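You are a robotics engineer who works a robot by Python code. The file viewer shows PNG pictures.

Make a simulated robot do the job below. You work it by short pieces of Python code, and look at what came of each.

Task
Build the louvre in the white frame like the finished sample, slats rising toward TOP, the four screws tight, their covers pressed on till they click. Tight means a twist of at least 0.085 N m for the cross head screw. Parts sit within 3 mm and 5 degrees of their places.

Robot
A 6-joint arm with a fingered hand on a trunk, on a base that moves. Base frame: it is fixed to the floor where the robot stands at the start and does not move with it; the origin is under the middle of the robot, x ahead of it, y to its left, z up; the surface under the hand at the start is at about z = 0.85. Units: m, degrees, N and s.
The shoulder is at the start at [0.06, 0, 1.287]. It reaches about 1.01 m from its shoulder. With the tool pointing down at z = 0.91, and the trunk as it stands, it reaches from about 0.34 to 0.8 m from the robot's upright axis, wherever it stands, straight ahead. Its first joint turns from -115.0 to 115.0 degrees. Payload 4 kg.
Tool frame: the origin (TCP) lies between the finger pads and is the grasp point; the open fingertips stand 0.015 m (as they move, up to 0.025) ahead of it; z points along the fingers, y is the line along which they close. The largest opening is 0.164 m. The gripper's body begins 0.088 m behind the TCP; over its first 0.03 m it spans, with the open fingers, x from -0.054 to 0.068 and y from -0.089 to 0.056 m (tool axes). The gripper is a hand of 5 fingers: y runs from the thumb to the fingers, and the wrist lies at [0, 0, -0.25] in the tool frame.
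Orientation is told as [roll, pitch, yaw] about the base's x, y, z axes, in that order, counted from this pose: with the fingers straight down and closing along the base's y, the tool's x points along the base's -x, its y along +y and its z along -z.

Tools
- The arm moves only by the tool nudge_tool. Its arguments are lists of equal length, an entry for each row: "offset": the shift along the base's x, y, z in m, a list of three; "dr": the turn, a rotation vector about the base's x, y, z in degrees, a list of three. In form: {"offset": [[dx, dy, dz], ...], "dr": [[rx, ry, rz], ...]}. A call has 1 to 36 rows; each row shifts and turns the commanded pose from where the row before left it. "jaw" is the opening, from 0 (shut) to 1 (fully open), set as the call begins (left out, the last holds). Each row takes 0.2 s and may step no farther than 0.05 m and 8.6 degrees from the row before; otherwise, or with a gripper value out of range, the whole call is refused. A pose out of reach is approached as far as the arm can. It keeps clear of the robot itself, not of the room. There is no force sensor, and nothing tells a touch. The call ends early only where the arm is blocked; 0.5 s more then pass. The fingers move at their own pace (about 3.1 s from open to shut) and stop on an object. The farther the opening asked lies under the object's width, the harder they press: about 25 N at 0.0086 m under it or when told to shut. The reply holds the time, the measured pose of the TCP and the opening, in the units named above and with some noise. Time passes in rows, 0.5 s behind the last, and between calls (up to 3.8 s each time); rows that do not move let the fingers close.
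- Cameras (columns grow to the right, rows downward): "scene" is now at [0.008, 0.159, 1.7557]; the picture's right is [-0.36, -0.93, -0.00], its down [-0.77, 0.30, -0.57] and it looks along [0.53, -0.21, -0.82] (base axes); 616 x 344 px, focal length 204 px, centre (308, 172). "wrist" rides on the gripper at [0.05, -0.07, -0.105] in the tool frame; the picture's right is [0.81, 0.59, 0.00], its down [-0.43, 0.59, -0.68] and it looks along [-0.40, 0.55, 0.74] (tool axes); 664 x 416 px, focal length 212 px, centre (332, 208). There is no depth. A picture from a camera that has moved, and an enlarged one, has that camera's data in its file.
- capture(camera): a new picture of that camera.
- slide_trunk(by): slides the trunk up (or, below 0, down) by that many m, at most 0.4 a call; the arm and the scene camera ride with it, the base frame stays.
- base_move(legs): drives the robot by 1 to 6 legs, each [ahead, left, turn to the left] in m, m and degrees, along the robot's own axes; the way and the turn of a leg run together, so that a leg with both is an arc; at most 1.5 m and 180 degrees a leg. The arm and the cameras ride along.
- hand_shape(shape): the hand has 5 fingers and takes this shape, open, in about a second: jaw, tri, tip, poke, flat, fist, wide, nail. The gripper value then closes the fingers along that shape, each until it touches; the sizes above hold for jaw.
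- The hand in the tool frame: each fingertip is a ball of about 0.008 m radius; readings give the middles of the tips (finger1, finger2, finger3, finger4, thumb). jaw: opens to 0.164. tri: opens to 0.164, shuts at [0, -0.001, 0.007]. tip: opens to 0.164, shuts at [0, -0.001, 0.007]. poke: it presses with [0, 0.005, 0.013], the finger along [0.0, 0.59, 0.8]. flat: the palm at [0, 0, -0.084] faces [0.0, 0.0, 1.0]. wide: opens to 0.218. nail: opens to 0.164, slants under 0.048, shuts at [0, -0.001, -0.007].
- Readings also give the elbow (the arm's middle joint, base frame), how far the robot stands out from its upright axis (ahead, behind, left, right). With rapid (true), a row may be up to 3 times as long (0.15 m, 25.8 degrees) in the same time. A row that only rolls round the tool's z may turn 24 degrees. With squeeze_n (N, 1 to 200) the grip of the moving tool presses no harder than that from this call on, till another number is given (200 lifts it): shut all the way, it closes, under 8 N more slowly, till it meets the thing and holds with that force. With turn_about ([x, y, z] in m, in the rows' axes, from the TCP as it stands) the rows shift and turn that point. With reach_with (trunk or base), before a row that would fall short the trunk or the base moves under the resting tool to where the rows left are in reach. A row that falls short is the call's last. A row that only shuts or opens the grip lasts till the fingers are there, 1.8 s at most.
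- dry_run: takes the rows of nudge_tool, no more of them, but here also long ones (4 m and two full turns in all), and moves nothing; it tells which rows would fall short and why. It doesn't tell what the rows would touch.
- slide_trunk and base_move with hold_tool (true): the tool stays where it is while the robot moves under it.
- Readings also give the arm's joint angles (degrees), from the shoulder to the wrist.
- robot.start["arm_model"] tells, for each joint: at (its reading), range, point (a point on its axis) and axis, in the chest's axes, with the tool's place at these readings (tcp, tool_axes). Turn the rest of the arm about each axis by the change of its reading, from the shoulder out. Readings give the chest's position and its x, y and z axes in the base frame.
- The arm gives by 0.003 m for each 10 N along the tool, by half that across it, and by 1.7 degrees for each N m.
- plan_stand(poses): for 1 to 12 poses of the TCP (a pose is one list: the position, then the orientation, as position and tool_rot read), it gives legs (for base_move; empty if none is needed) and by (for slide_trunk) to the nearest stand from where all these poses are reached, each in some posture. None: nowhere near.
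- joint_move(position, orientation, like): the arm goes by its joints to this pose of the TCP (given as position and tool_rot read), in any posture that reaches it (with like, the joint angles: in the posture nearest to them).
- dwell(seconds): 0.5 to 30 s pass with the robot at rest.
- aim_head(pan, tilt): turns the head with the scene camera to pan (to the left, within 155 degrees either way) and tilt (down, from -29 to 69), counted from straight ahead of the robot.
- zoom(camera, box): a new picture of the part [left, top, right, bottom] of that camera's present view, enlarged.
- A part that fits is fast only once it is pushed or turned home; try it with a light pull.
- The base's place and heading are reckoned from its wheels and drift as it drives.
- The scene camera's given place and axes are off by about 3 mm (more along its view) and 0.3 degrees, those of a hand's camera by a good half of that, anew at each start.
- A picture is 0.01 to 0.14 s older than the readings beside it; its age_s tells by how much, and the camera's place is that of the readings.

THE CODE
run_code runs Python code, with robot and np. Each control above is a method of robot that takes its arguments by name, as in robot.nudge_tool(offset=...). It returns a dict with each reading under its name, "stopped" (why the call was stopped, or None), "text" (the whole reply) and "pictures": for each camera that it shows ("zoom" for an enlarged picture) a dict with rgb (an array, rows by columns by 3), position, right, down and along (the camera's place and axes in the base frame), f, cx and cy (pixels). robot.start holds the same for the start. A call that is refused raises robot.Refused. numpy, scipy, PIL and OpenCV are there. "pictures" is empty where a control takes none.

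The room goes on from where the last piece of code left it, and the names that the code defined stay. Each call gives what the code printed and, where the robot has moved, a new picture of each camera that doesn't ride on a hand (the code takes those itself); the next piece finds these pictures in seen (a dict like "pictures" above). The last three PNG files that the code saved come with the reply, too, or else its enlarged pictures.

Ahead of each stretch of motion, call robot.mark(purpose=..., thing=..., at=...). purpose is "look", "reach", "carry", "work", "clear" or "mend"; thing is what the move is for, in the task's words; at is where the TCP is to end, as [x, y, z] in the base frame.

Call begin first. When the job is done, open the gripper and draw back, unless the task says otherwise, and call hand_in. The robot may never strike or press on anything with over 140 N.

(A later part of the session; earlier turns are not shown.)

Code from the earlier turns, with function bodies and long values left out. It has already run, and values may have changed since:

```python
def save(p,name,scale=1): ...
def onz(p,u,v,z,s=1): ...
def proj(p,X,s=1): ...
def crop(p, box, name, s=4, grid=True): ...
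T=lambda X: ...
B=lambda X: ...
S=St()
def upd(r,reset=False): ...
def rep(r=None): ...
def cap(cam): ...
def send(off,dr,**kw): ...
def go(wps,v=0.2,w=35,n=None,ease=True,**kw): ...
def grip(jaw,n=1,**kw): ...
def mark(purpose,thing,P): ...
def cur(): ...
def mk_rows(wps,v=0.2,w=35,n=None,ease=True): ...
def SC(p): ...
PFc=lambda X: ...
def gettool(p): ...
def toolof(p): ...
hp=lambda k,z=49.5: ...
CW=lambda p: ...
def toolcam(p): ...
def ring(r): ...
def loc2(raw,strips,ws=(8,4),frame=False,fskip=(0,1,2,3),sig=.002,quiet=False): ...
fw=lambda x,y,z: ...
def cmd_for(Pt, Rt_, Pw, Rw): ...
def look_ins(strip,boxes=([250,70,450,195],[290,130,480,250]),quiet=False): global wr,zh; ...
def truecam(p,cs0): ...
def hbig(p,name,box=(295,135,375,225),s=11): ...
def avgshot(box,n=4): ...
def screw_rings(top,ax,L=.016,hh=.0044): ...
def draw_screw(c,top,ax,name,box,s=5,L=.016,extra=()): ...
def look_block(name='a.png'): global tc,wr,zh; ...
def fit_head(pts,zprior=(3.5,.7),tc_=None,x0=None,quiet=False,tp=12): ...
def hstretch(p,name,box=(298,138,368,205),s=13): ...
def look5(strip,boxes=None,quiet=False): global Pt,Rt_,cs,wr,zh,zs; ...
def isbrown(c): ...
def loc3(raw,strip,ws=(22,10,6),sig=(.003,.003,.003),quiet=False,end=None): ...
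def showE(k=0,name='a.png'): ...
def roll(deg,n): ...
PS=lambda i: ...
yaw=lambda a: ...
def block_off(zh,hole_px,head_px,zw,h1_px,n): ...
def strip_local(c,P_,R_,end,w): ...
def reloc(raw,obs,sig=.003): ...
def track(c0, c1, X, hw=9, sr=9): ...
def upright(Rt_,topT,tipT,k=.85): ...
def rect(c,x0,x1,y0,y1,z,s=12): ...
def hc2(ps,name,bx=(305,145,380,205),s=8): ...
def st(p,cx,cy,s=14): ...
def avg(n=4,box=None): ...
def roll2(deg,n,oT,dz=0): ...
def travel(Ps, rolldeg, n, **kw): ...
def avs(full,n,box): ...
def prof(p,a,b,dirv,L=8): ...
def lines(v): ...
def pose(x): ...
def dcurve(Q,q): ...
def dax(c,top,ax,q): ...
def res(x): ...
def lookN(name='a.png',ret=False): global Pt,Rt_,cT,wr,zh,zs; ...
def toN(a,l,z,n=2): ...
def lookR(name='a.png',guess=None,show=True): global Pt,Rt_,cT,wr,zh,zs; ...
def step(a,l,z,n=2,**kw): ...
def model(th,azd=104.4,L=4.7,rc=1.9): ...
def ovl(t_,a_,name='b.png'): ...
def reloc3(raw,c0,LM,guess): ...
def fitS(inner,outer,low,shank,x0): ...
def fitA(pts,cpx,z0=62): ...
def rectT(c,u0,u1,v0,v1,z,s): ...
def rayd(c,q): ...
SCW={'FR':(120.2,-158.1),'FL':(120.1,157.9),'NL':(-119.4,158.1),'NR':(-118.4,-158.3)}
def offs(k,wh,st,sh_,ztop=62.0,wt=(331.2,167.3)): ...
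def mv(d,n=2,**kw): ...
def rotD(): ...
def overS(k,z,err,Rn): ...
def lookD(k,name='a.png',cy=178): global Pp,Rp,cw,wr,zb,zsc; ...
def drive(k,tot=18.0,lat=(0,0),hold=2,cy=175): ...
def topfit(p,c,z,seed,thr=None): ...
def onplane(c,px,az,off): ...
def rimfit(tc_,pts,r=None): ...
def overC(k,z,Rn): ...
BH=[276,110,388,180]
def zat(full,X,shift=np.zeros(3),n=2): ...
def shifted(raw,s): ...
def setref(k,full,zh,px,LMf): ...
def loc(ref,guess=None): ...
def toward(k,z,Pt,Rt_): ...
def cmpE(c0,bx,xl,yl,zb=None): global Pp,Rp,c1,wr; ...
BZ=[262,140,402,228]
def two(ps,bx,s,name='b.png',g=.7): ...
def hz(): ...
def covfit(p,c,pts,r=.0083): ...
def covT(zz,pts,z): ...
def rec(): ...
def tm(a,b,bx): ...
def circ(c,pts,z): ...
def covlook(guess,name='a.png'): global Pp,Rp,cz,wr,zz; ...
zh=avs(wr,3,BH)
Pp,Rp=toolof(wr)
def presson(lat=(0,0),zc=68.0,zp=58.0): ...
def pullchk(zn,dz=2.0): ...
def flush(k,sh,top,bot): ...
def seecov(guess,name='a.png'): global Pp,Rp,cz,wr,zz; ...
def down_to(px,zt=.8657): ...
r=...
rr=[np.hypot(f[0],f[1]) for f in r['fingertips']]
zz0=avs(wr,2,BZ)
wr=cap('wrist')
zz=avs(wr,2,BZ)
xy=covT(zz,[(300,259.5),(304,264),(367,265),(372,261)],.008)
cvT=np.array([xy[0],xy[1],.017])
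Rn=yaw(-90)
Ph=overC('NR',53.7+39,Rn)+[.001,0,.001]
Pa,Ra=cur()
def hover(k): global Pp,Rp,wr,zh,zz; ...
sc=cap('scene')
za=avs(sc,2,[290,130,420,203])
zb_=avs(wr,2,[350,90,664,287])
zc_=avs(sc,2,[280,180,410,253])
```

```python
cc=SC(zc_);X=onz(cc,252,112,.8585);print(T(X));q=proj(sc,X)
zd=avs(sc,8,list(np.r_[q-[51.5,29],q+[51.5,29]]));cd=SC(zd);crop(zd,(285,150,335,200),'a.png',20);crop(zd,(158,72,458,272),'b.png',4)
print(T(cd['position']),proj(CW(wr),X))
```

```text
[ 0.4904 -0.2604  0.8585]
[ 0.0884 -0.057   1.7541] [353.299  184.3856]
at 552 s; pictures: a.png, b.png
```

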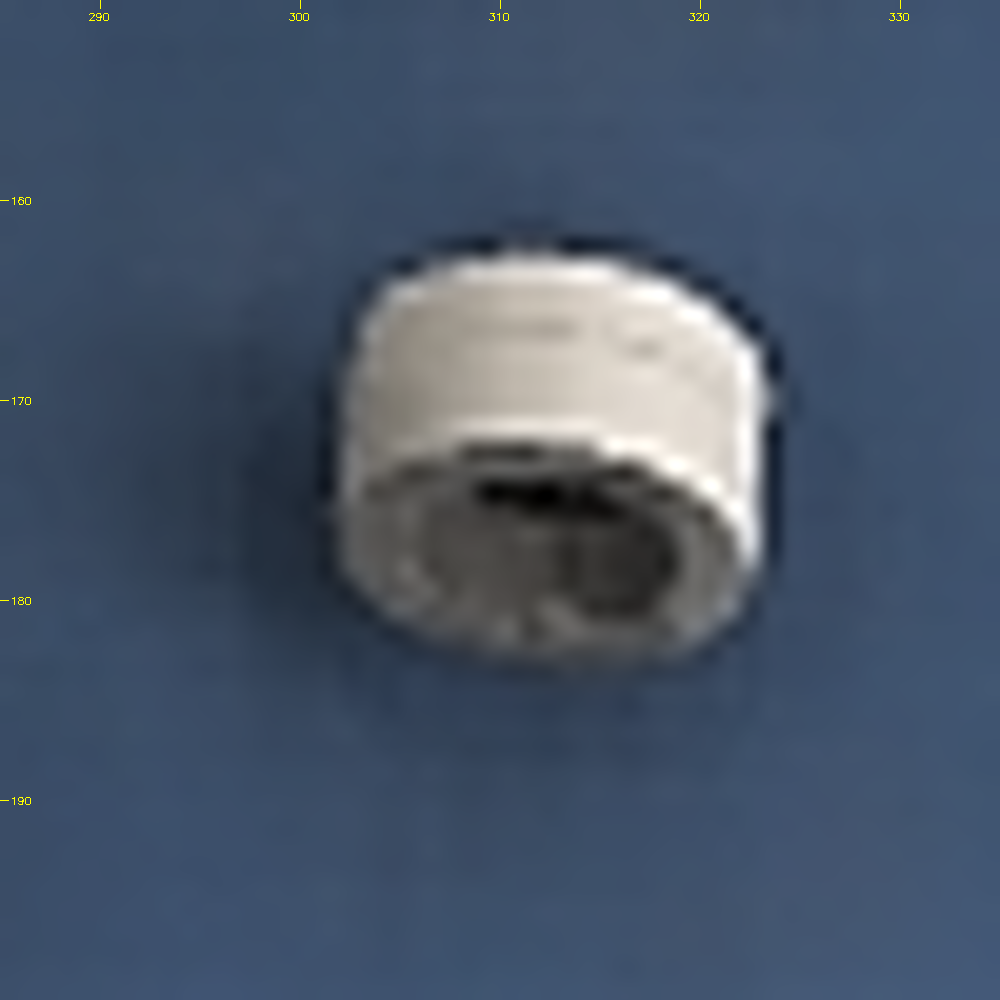

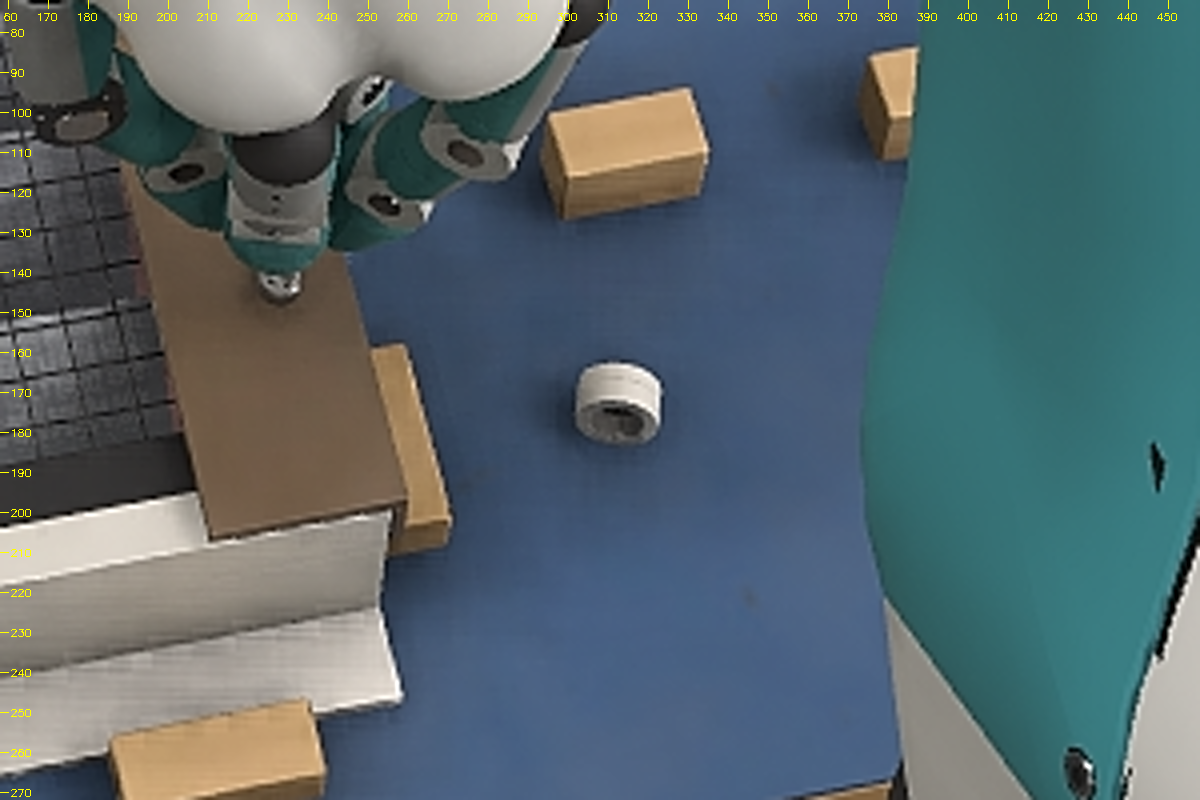

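```python
Xo=onz(cd,312.6,177.3,.8585);Xb=onz(cd,312.7,168.6,.8585);ax=T(Xo-Xb);print('open face',T(Xo),'closed',T(Xb),'dir',np.degrees(np.arctan2(ax[1],ax[0])),np.linalg.norm(ax))
for nm,px,z in (('corner blk',(259.5,158),.87),('corner blk',(270.5,201.5),.87),('blk1',(299,116),.868),('blk1',(335,109.5),.868),('strip',(259.5,196.5),.8997),('table edge',(375,267.5),.85)): print(nm,T(onz(cd,*px,z)))
print('corner blk base',T(onz(cd,270,208.5,.85)))
robot.mark(purpose='mend',thing='cover',at=[round(float(x),4) for x in B(np.array([.486,-.318,.871]))])
r=robot.hand_shape(shape='nail');upd(r);rep();print(r['fingertips'])
wr=cap('wrist');save(wr,'w.png');zz=zat(wr,(Xo+Xb)/2,n=3);cz=CW(zz);crop(zz,(232,108,432,308),'a.png',5)
```

```text
open face [ 0.4856 -0.2593  0.8585] closed [ 0.4931 -0.2615  0.8585] dir 163.74210224302303 0.007795196229560373
corner blk [ 0.5058 -0.2193  0.87  ]
corner blk [ 0.467  -0.2184  0.87  ]
blk1 [ 0.5375 -0.2612  0.868 ]
blk1 [ 0.5373 -0.2921  0.868 ]
strip [ 0.4601 -0.2058  0.8997]
table edge [ 0.4048 -0.2881  0.85  ]
corner blk base [ 0.4698 -0.2201  0.85  ]
t 553.1 stopped None | TCP(table) [ 0.5086 -0.1909  0.96  ] cmd-meas mm [5.4 1.6 2.6] rot err [0.1  0.3  0.15] w 0.1566 q [  7.  26.   0. 138.  -0.  16.  93.] chest z 1.2868
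[[0.1104, -0.0359, -0.0079], [0.0487, 0.0667, 0.0118], [-0.051, 0.0706, 0.0085], [-0.1068, -0.0347, -0.0046], [0.0004, -0.0871, 0.0082]]
at 553 s; pictures: scene, w.png, a.png
```

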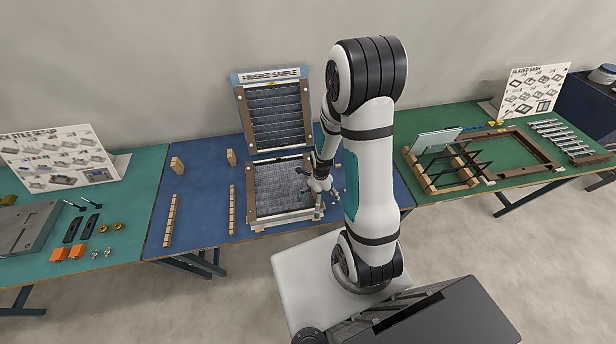

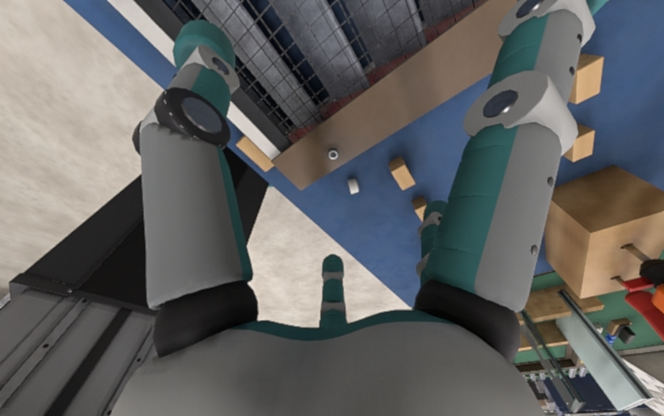

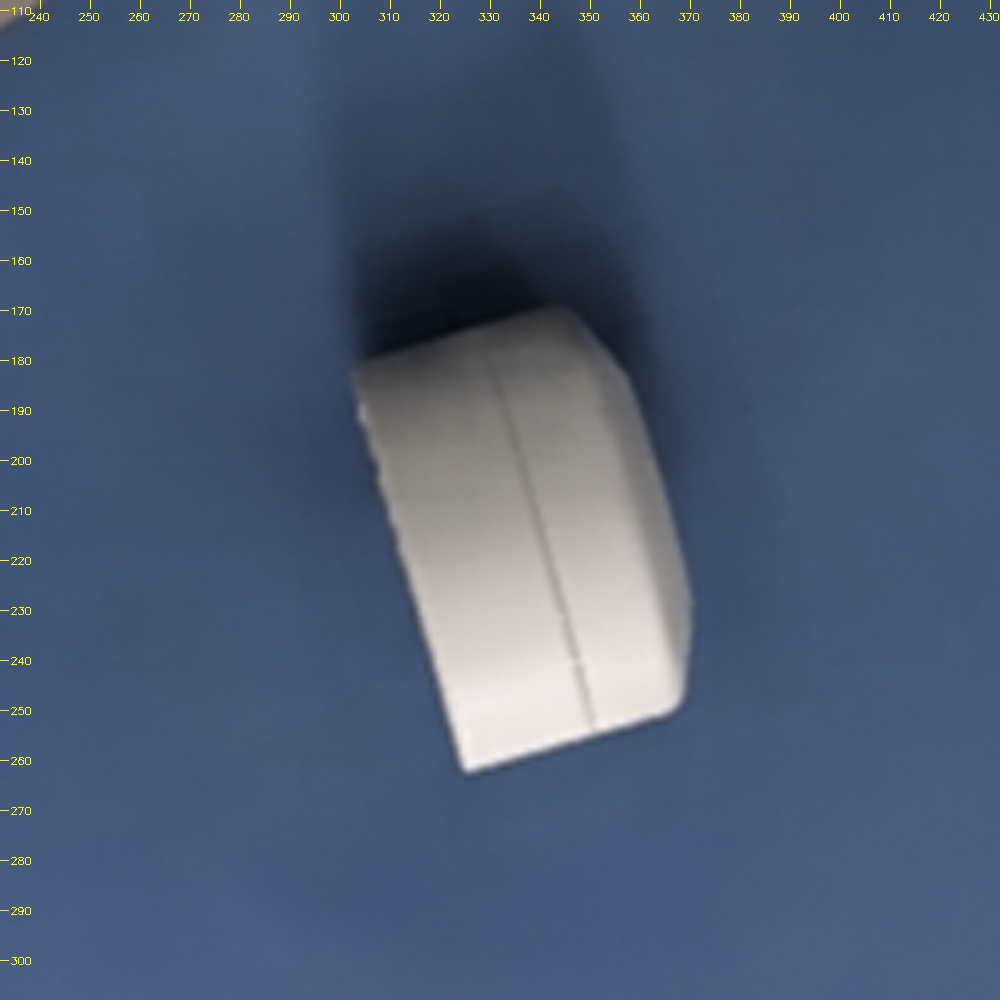

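```python
from scipy.optimize import least_squares
def sil(q,s):
    c=np.array([q[0],q[1],.8584]);a=np.array([np.cos(q[2]),np.sin(q[2]),0]);b=np.array([-a[1],a[0],0]);t=np.linspace(0,2*np.pi,720)
    P=c-a*s+.0084*(np.cos(t)[:,None]*b+np.sin(t)[:,None]*np.array([0,0,1.]));p=proj(cz,B(P));k=p@np.array([.27,.96]);return p[k.argmin()],p[k.argmax()]
f=lambda q:np.r_[np.concatenate(sil(q,0))-[302.5,181.5,325,262.5],np.concatenate(sil(q,q[3]))-[344.5,168.5,367.5,250]]
o=least_squares(f,[.4856,-.261,np.radians(164),.008],x_scale=[.001,.001,.02,.001],diff_step=1e-3);print(o.x,np.degrees(o.x[2]),o.fun.round(1))
Pp,Rp=toolof(wr);print(T(Pp),T(S.P),cur()[0],PFc(onz(CW(wr),333.2,154.8,fw(0,0,53.7)[2])))
```

```text
[ 0.4845 -0.2612  2.864   0.0089] 164.09574693400126 [-0.1  0.4  0.  -0.8  0.2  0.7 -0.1 -0.4]
[ 0.5088 -0.1917  0.9604] [ 0.5086 -0.1909  0.96  ] [ 0.5141 -0.1893  0.9626] [-120.37 -160.21   53.7 ]
at 553 s; pictures: none, as the robot has not moved
```

```python
aW=np.array([np.cos(o.x[2]),np.sin(o.x[2]),0]);Wo=np.array([o.x[0],o.x[1],.8584]);R5=yaw(-106)
tip0=Wo-aW*(.0085+.0137);tip0[2]=.866
thT=np.array([0,-.055,.007]);G5=tip0-R5@thT;e5=np.array([.005,.0022,.0025]);Pa,Ra=cur();print(G5)
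wps=[(Pa+[-.006,-.06,.002],yaw(-97)),(G5+e5+[.001,0,.07],R5),(G5+e5+[0,0,.02],R5)]
off,dr=mk_rows(wps+[(G5+e5+aW*.02,R5)],.15,35);print(robot.dry_run(offset=off.tolist(),dr=dr.tolist())['text'][:200])
go(wps,v=.14,jaw=.57,squeeze_n=25);print(S.r['fingertips'])
wr=cap('wrist');save(wr,'w.png');Pp,Rp=toolof(wr);print('pic TCP',T(Pp))
sc=cap('scene');zd2=avs(sc,4,list(np.r_[q-[51.5,29],q+[51.5,29]]));crop(zd2,(238,102,398,222),'b.png',7)
zz=zat(wr,B(Wo-aW*.008),n=3);cz=CW(zz);crop(zz,(132,8,532,408),'a.png',2)
```

```text
[ 0.4907 -0.3201  0.873 ]
every row is in reach
fingertips at the last pose, as now bent (base frame): [[0.529, -0.402, 0.882], [0.428, -0.468, 0.862], [0.336, -0.43, 0.865], [0.329, -0.308, 0.88], [0.452, -0.306, 0.866]]
t 555.6 stopped None | TCP(table) [ 0.4909 -0.3195  0.8927] cmd-meas mm [4.7 1.6 2.8] rot err [-0.04  0.22 -0.15] w 0.0927 q [ 29.  38.   0. 134.   0.   7.  87.] chest z 1.2873
[[0.111, -0.0362, -0.0089], [0.0322, 0.0441, 0.0061], [-0.0314, 0.0446, 0.0052], [-0.1136, -0.0361, -0.011], [0.0, -0.0543, 0.0061]]
pic TCP [ 0.4898 -0.3206  0.8918]
at 556 s; pictures: scene, w.png, b.png, a.png
```

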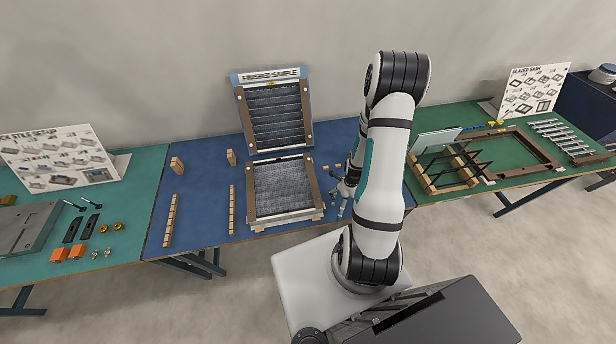

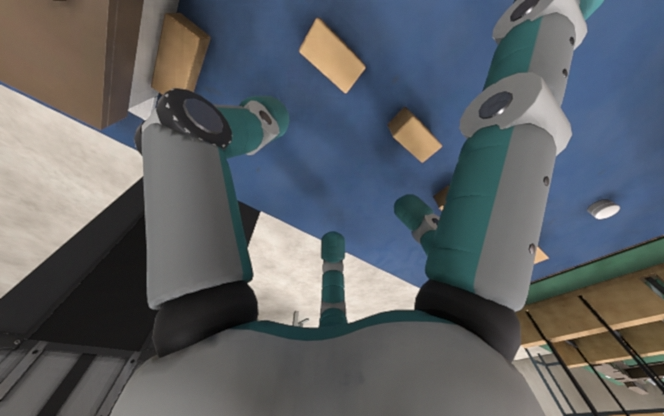

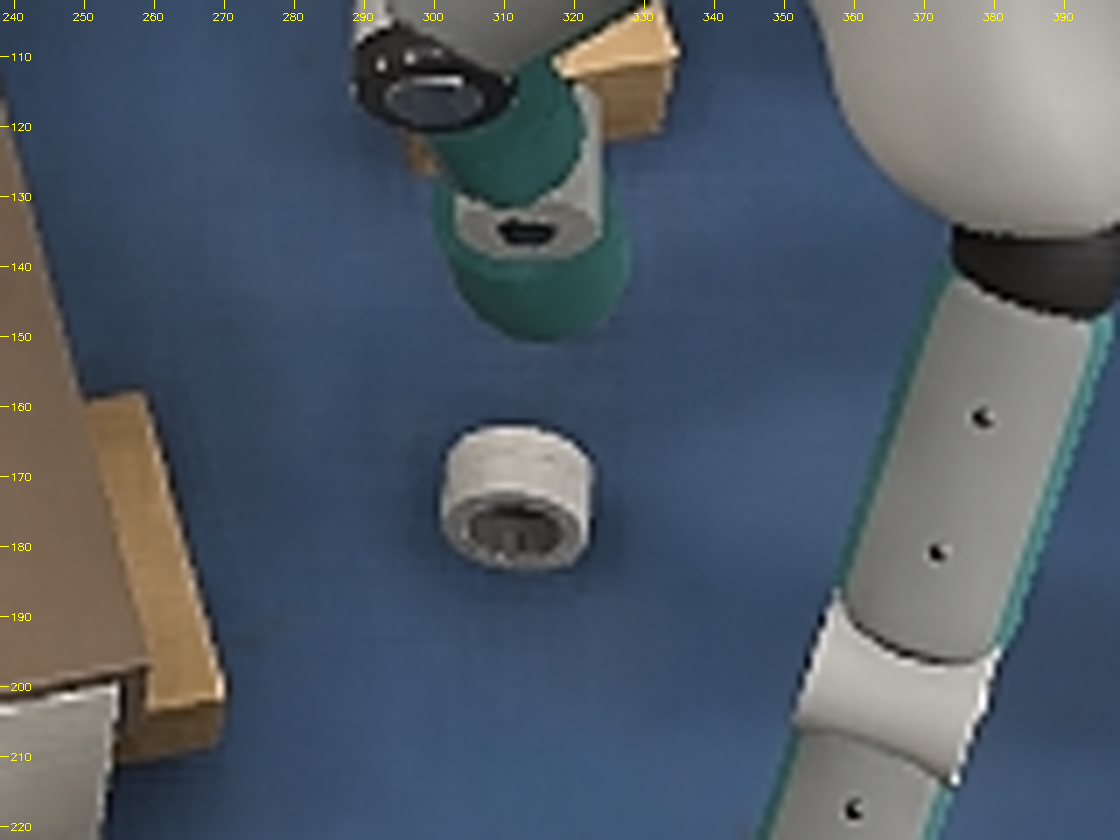

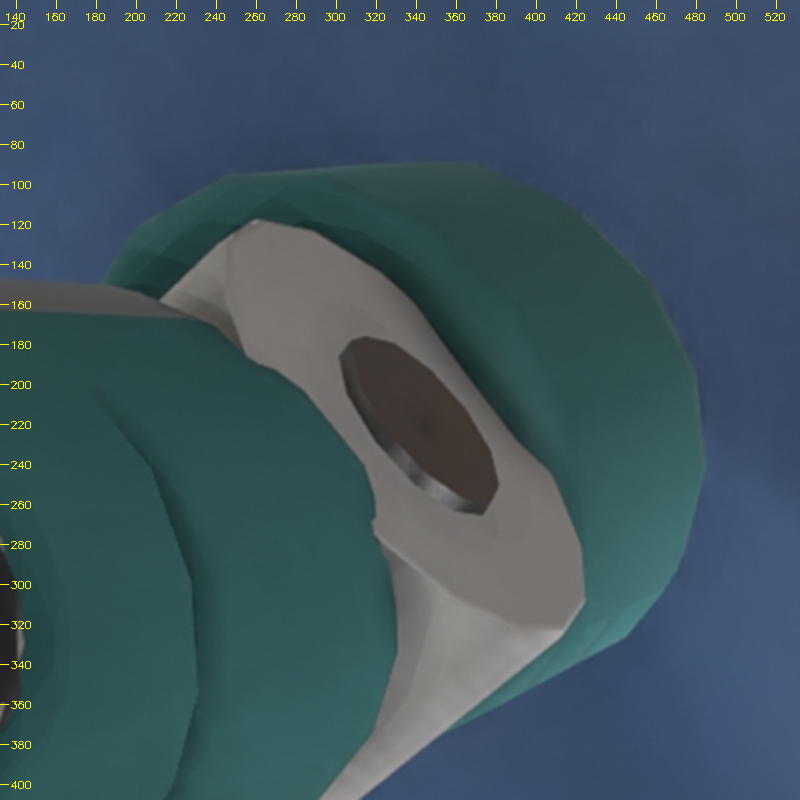

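```python
c2=SC(zd2);Ws=T(onz(c2,311.8,177.4,.8584));th=T(S.P+S.R@np.array(S.r['fingertips'][4]));print(Ws,Wo,th)
for dz in (-.002,0,.002):
    Ts=T(onz(c2,314.6,137.2,th[2]+dz));d=Ts-Ws;print('thumb from open face: behind',round(-d@aW*1000,1),'side',round(d@np.array([aW[1],-aW[0],0])*1000,1))
d=th-Wo;print('readings: behind',-d@aW*1000,'side',d@np.array([aW[1],-aW[0],0])*1000)
```

```text
[ 0.4858 -0.2593  0.8584] [ 0.4845 -0.2612  0.8584] [ 0.5058 -0.2673  0.8867]
thumb from open face: behind 22.8 side 0.4
thumb from open face: behind 21.8 side 0.6
thumb from open face: behind 20.7 side 0.8
readings: behind 22.17294182805824 side -0.04703359555584479
at 556 s; pictures: none, as the robot has not moved
```

```python
Pa,Ra=cur();zu=np.array([0,0,1.])
pts=[-aW*.0008-zu*.007,-aW*.001-zu*.015,-aW*.0005-zu*.020,aW*.002-zu*.0205,aW*.0055-zu*.019,aW*.009-zu*.0167,aW*.0125-zu*.0143,aW*.016-zu*.0123,aW*.019-zu*.011]
off=B(np.diff(np.vstack([[0,0,0],pts]),axis=0));send(off,np.zeros((len(off),3)))
wr=cap('wrist');save(wr,'w.png');Pp,Rp=toolof(wr);print('pic TCP',T(Pp))
sc=cap('scene');zd2=avs(sc,4,list(np.r_[q-[51.5,29],q+[51.5,29]]));crop(zd2,(238,122,398,262),'b.png',7)
```

```text
t 557.7 stopped None | TCP(table) [ 0.4711 -0.3154  0.8816] cmd-meas mm [6.3 2.7 2.9] rot err [-0.04  0.22 -0.15] w 0.0928 q [ 29.  40.   0. 136.   0.   4.  86.] chest z 1.2873
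pic TCP [ 0.4723 -0.316   0.8814]
at 558 s; pictures: scene, w.png, b.png
```

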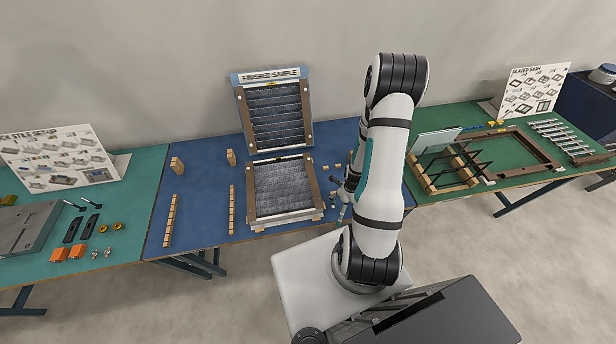

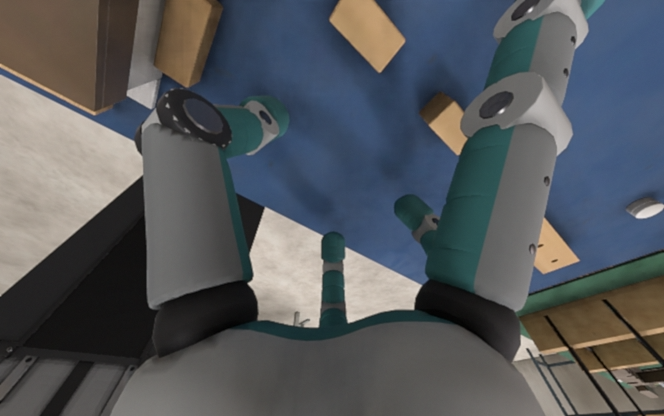

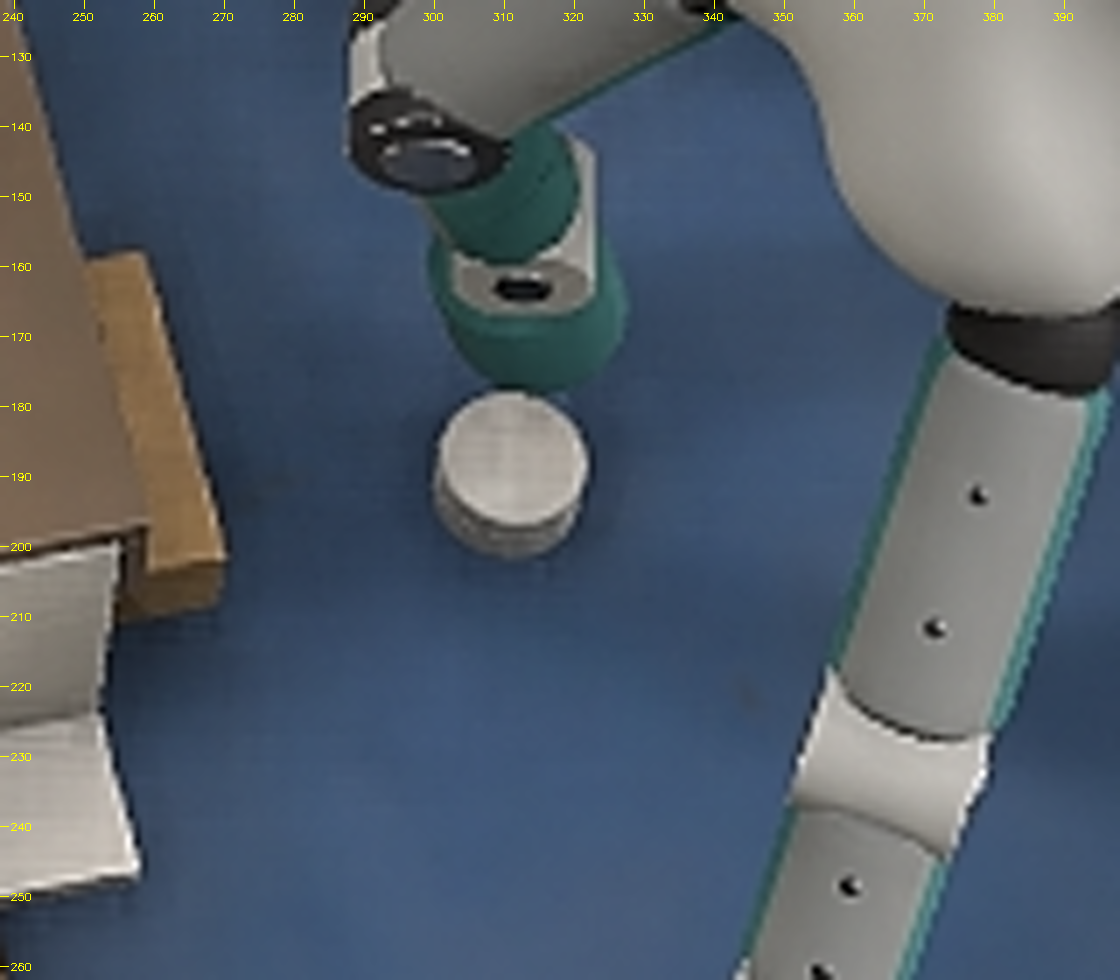

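```python
c2=SC(zd2);Cs=T(onz(c2,311.3,187.3,.8585));C3=Cs+[-.0008,-.0012,0];print(Cs,C3)
R6=yaw(-95);t85=np.array([np.cos(np.radians(85)),np.sin(np.radians(85)),0])
G6=C3+t85*(.0215-.080);G6[2]=.8672;e6=np.array([.0055,.0022,.0028]);Pa,Ra=cur();print(G6,Pa-e6)
mark('mend','cover',G6)
Pm=G6+e6;Pm[2]=Pa[2]+.005
go([(Pm,R6)],n=5,ease=False,jaw=.88);print(S.r['fingertips'])
go([(G6+e6,R6)],v=.04)
wr=cap('wrist');save(wr,'w.png');Pp,Rp=toolof(wr);print('pic TCP',T(Pp),S.r['fingertips'])
sc=cap('scene');zd2=avs(sc,4,list(np.r_[q-[51.5,29],q+[51.5,29]]));crop(zd2,(238,122,398,262),'b.png',7)
```

```text
[ 0.4773 -0.2563  0.8585] [ 0.4765 -0.2575  0.8585]
[ 0.4714 -0.3158  0.8672] [ 0.4719 -0.3149  0.8817]
t 559.3 stopped None | TCP(table) [ 0.4701 -0.3155  0.8867] cmd-meas mm [6.8 1.9 2.8] rot err [-0.07  0.31 -0.15] w 0.1431 q [ 30.  39.   0. 137.   4.   4.  71.] chest z 1.2873
[[0.111, -0.0362, -0.0089], [0.0468, 0.0653, 0.0065], [-0.0471, 0.0643, 0.0072], [-0.1136, -0.0361, -0.011], [-0.0001, -0.0808, 0.0062]]
t 560.4 stopped None | TCP(table) [ 0.4728 -0.3172  0.8664] cmd-meas mm [4.1 3.6 3.6] rot err [-0.08  0.21 -0.15] w 0.144 q [ 30.  43.   0. 135.   7.   2.  68.] chest z 1.2873
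pic TCP [ 0.4725 -0.3161  0.8649] [[0.111, -0.0362, -0.0089], [0.0468, 0.0653, 0.0065], [-0.0471, 0.0643, 0.0072], [-0.1136, -0.0361, -0.011], [-0.0005, -0.0801, 0.0051]]
at 560 s; pictures: scene, w.png, b.png
```

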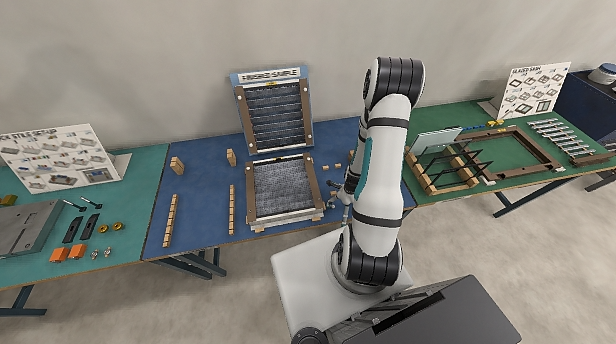

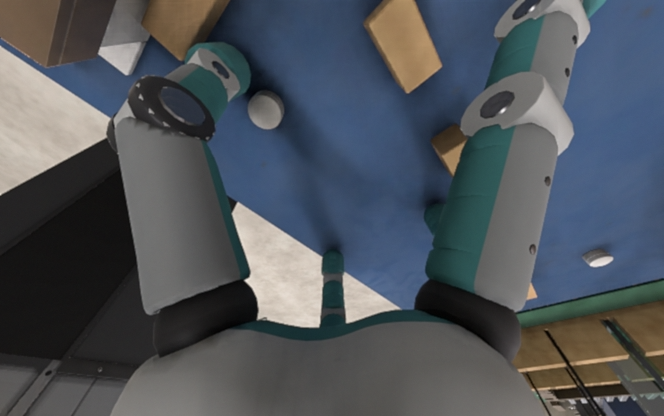

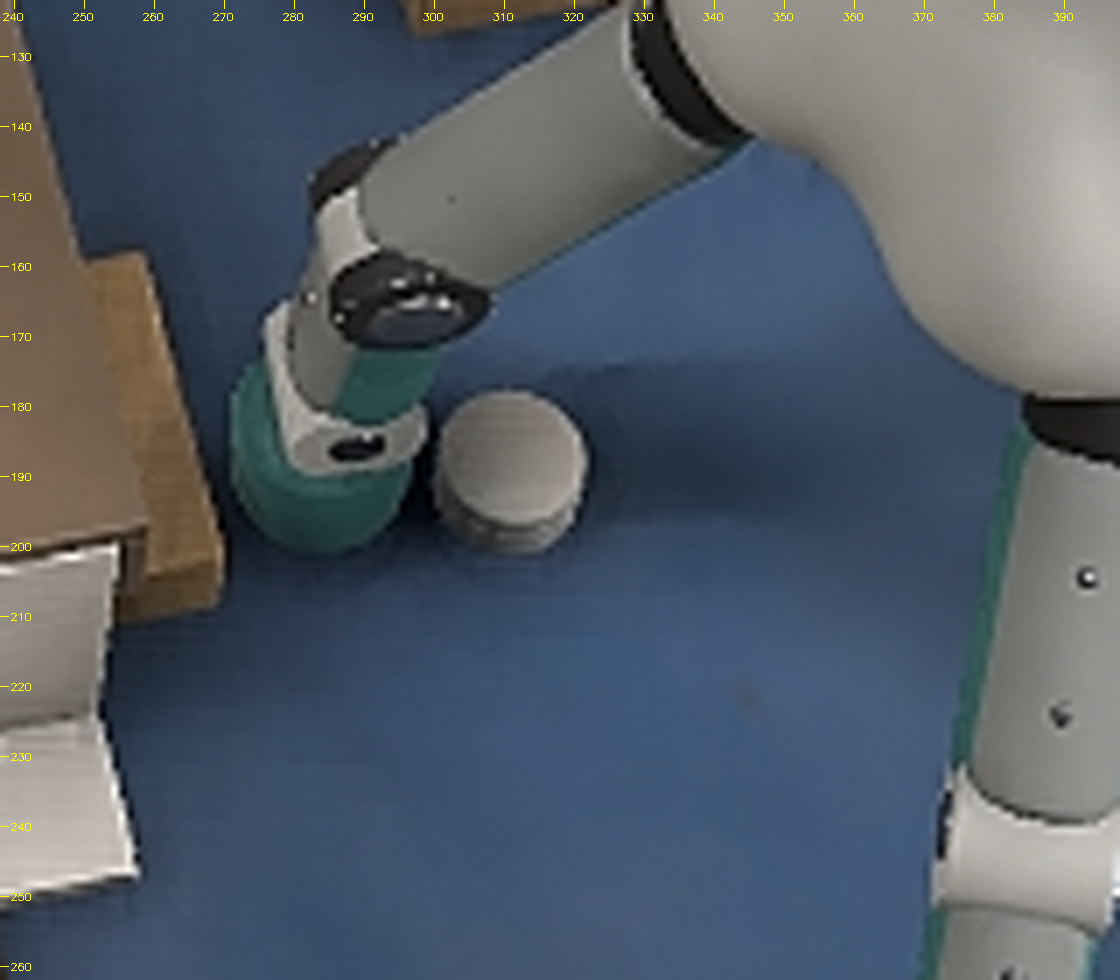

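```python
zz=zat(wr,onz(CW(wr),266,111,.8585),n=2);cz=CW(zz);f_=topfit(zz,cz,.8585,(332,215),thr=.8*zz['rgb'][215,332].mean());print(f_)
Xc=onz(CW(wr),266.3,111.3,.8585);ct=Rp.T@(Xc-Pp);print('cover in tool',ct*1000)
lat=float(np.clip(ct[0],-.002,.002))*(S.cR[:,0]);sh=B(-t85*.007)
off=np.array([lat+[0,0,.0006]]+[sh/7]*7+[[0,0,0]])
send(off,np.zeros((9,3)),jaw=.43,squeeze_n=8);print(S.r['fingertips'])
wr=cap('wrist');save(wr,'w.png');Pp,Rp=toolof(wr);print('pic TCP',T(Pp))
zz=zat(wr,Pp+Rp@[0,-.025,.008],n=2);cz=CW(zz);crop(zz,(132,8,532,408),'a.png',2)
```

```text
(array([ 0.4776, -0.2582,  0.0081]), np.float64(0.0008999368285271149))
cover in tool [  1.086  -59.0531   6.6118]
t 562.7 stopped None | TCP(table) [ 0.4735 -0.3229  0.8667] cmd-meas mm [3.8 2.2 3.9] rot err [-0.07  0.31 -0.05] w 0.0707 q [ 31.  43.   0. 134.   6.   3.  68.] chest z 1.2873
[[0.1102, -0.0361, -0.0085], [0.0248, 0.0339, 0.006], [-0.0259, 0.034, 0.0049], [-0.1097, -0.0357, -0.0078], [0.0, -0.0439, 0.0057]]
pic TCP [ 0.4732 -0.3241  0.8677]
at 563 s; pictures: scene, w.png, a.png
```

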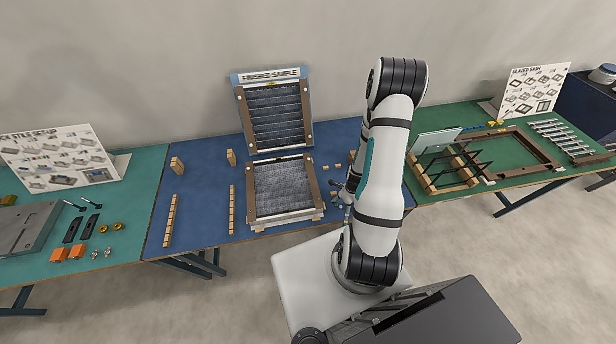

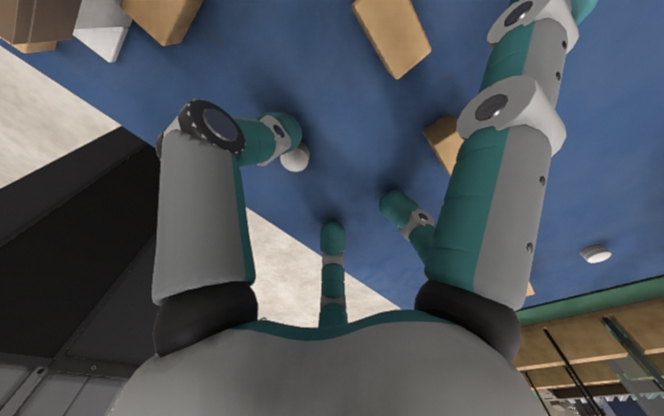

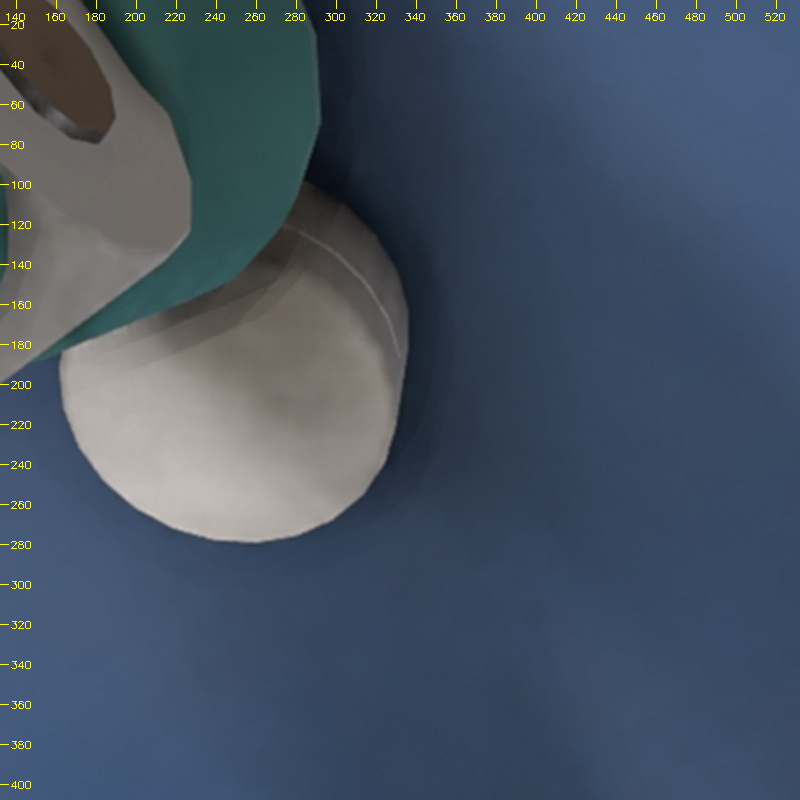

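```python
tp=[(161.5,193),(170,232),(200,262),(258,279),(300,267),(325,238)]
X=np.array([T(onz(cz,x,y,.8585)) for x,y in tp])[:,:2];o_=least_squares(lambda q:(np.hypot(*(X-q).T)-.0084)*1000,X.mean(0)+[0,.004],x_scale=.001);print(o_.x,o_.fun.round(2))
d=np.r_[o_.x-T(Pp)[:2],0];Pa,Ra=cur();print(d);mark('mend','cover',Pa+d+[0,0,-.0135])
go([(Pa+d*.62+[0,0,.001],Ra)],n=3,ease=False)
go([(Pa+d,Ra),(Pa+d+[0,0,-.005],Ra)],n=6,jaw=.18,squeeze_n=5);print(S.r['fingertips'])
wr=cap('wrist');save(wr,'w.png');Pp,Rp=toolof(wr);print('pic TCP',T(Pp))
BN=[262,145,402,233];zz=avs(wr,2,BN);cz=CW(zz);crop(zz,(132,8,532,408),'a.png',2)
sc=cap('scene');zd2=avs(sc,4,list(np.r_[q-[51.5,29],q+[51.5,29]]));crop(zd2,(258,122,418,262),'b.png',6)
```

```text
[ 0.4681 -0.2939] [ 0.01  0.12 -0.06 -0.05  0.03  0.08]
[-0.005   0.0302  0.    ]
t 563.8 stopped None | TCP(table) [ 0.4694 -0.3044  0.8686] cmd-meas mm [4.8 2.4 3. ] rot err [ 0.03  0.3  -0.05] w 0.0703 q [ 28.  42.   0. 136.   9.   2.  68.] chest z 1.2873
t 565.4 stopped None | TCP(table) [ 0.4676 -0.2934  0.8611] cmd-meas mm [4.7 2.9 4.5] rot err [ 0.01  0.1  -0.05] w 0.0298 q [ 26.  43.   0. 136.  14.   0.  66.] chest z 1.2873
[[0.1102, -0.0361, -0.0085], [0.0135, 0.0177, -0.0072], [-0.014, 0.0178, -0.0083], [-0.1135, -0.0368, -0.0106], [-0.0005, -0.0226, -0.0069]]
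pic TCP [ 0.468  -0.2921  0.8624]
at 565 s; pictures: scene, w.png, a.png, b.png
```

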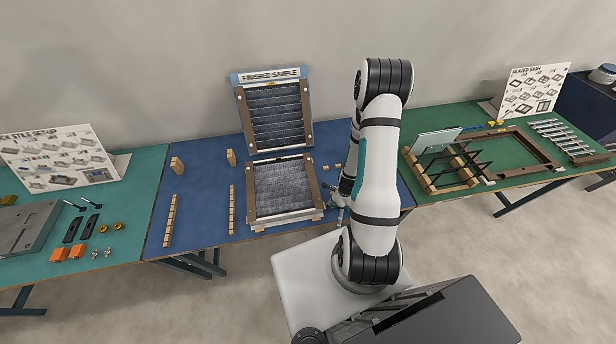

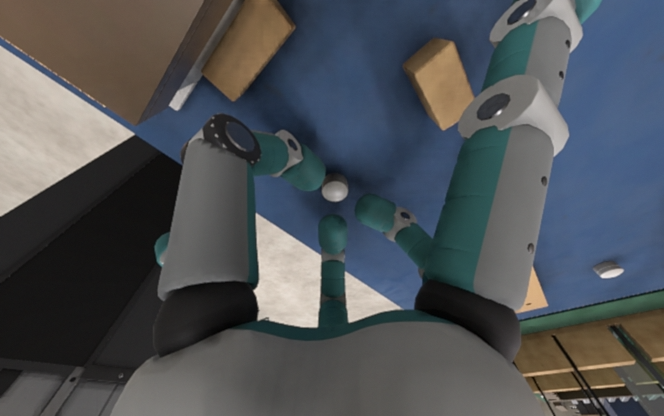

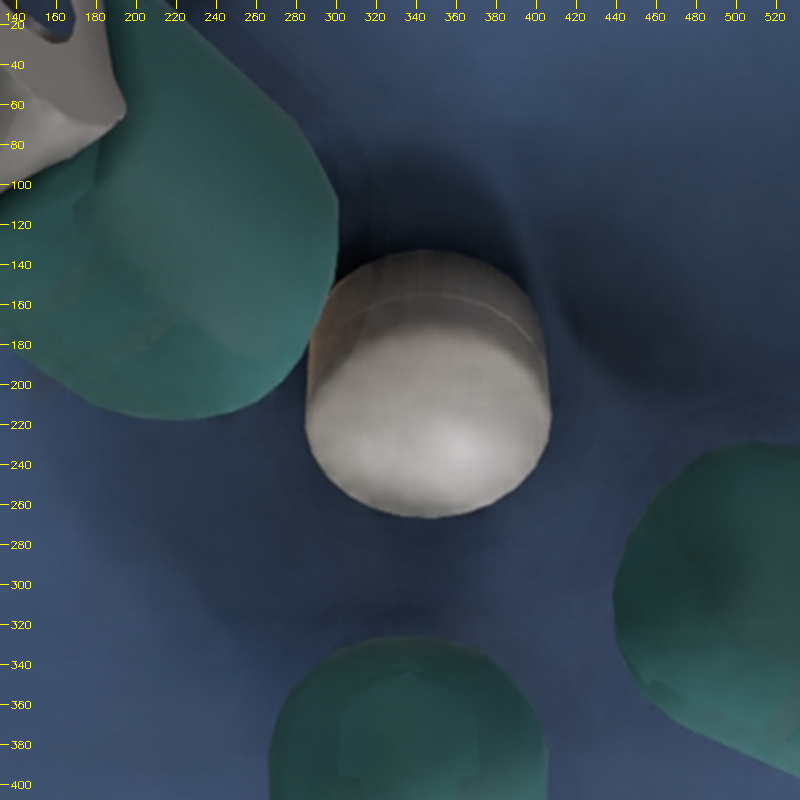

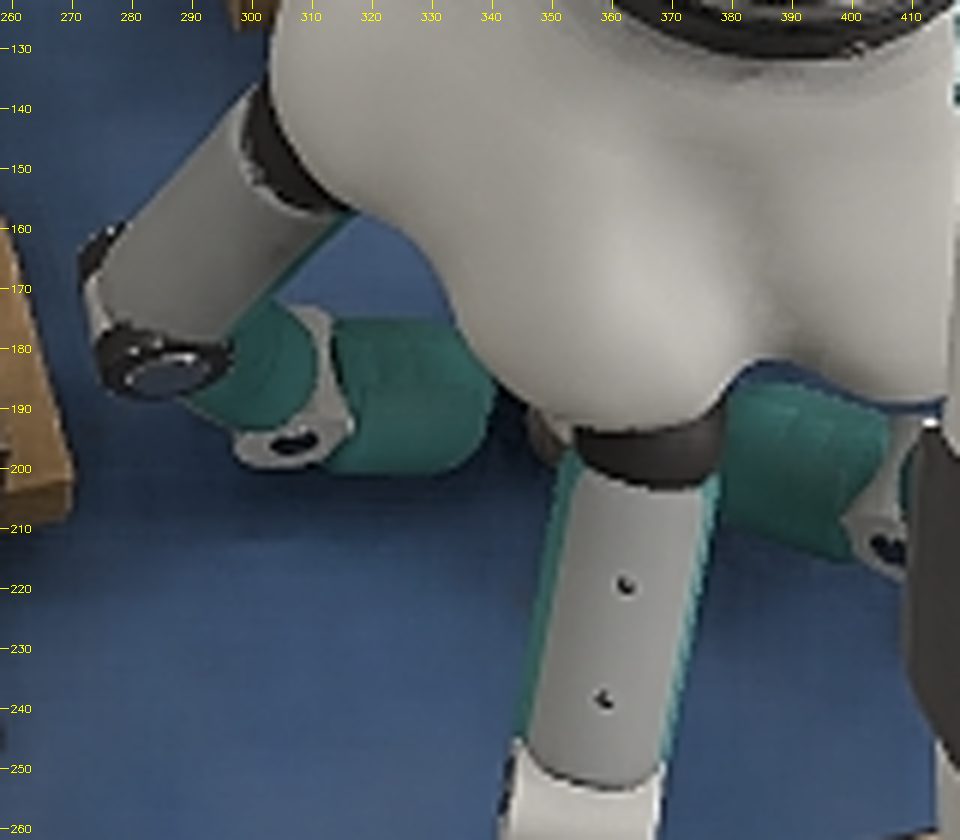

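```python
zm=(Pp[2]+S.P[2])/2;Xc=onz(cz,346,218,.8585+Pp[2]-zm);d=T(Xc-Pp);d[2]=.8526-zm;print(d*1000)
Pa,Ra=cur();go([(Pa+d*[1,1,.4],Ra),(Pa+d,Ra)],n=3,ease=False);print(S.r['fingertips'])
wr=cap('wrist');Pp,Rp=toolof(wr);print('pic TCP',T(Pp));BN=[262,155,402,243];zz0=avs(wr,2,BN)
r=grip(0,n=1,squeeze_n=5);print(r['fingertips'])
wr=cap('wrist');Pp,Rp=toolof(wr);print('pic TCP',T(Pp));zz=avs(wr,2,BN);two([zz0,zz],(230,90,450,330),3,name='a.png')
```

```text
[ 1.0757 -0.7426 -9.1737]
t 566.5 stopped None | TCP(table) [ 0.4684 -0.2947  0.8527] cmd-meas mm [5.  3.4 3.7] rot err [ 0.1  -0.01 -0.05] w 0.0295 q [ 26.  45.   0. 135.  13.  -0.  66.] chest z 1.2873
[[0.1084, -0.0354, -0.0071], [0.0135, 0.0177, -0.0072], [-0.014, 0.0178, -0.0083], [-0.1135, -0.0368, -0.0106], [-0.0005, -0.0226, -0.0069]]
pic TCP [ 0.4681 -0.2948  0.8526]
t 568.5 stopped None | TCP(table) [ 0.4693 -0.2949  0.8554] cmd-meas mm [4.1 3.6 1. ] rot err [ 0.22  0.18 -0.25] w 0.0119 q [ 26.  45.   0. 135.  13.  -0.  66.] chest z 1.2874
[[0.1019, -0.0336, -0.0021], [0.0075, 0.0104, -0.008], [-0.0088, 0.0123, -0.008], [-0.0973, -0.0326, 0.0019], [-0.0003, -0.013, -0.0084]]
pic TCP [ 0.471  -0.2954  0.8535]
at 568 s; pictures: scene, a.png
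```

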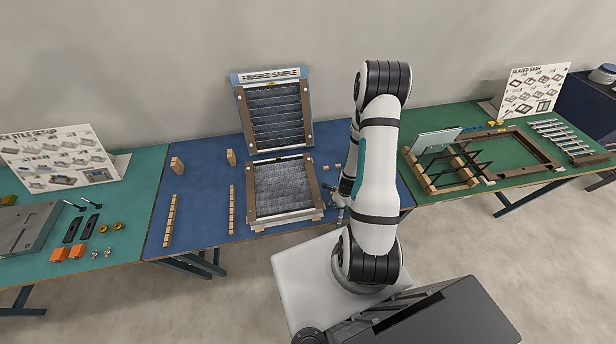

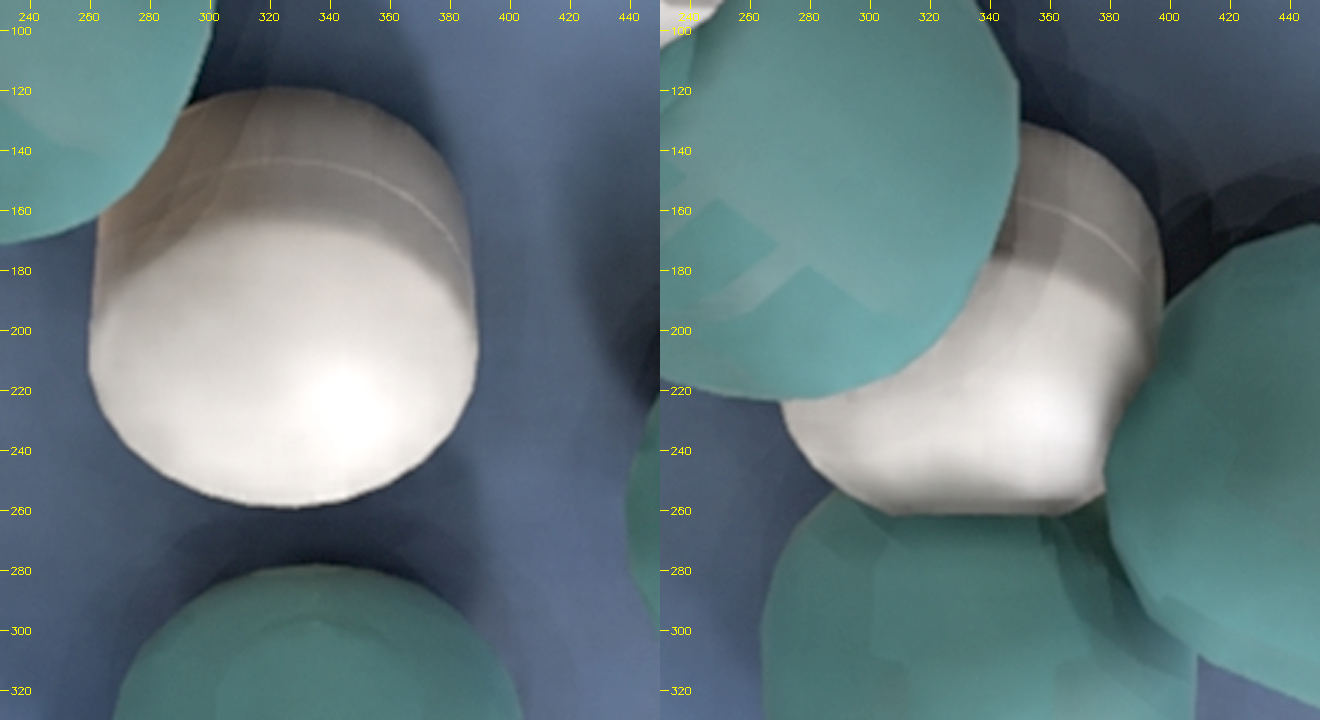

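```python
zz0=zz;mark('carry','cover',T(fw(*SCW['NR'],55)))
send(np.array([[0,0,.004],[0,0,.005],[0,0,.005]]),np.zeros((3,3)));print(S.r['fingertips'])
wr=cap('wrist');Pp,Rp=toolof(wr);print('pic TCP',T(Pp));zz=avs(wr,2,BN);two([zz0,zz],(230,90,450,330),3,name='a.png');save(wr,'w.png')
```

```text
t 569.8 stopped None | TCP(table) [ 0.4689 -0.2949  0.8666] cmd-meas mm [4.5 3.6 3.8] rot err [ 0.02  0.2  -0.05] w 0.0119 q [ 26.  43.   0. 136.  11.   1.  68.] chest z 1.2873
[[0.0966, -0.0308, 0.0022], [0.0075, 0.0104, -0.008], [-0.0088, 0.0123, -0.008], [-0.0973, -0.0326, 0.0019], [-0.0003, -0.013, -0.0084]]
pic TCP [ 0.4673 -0.2948  0.8661]
at 570 s; pictures: scene, a.png, w.png
```

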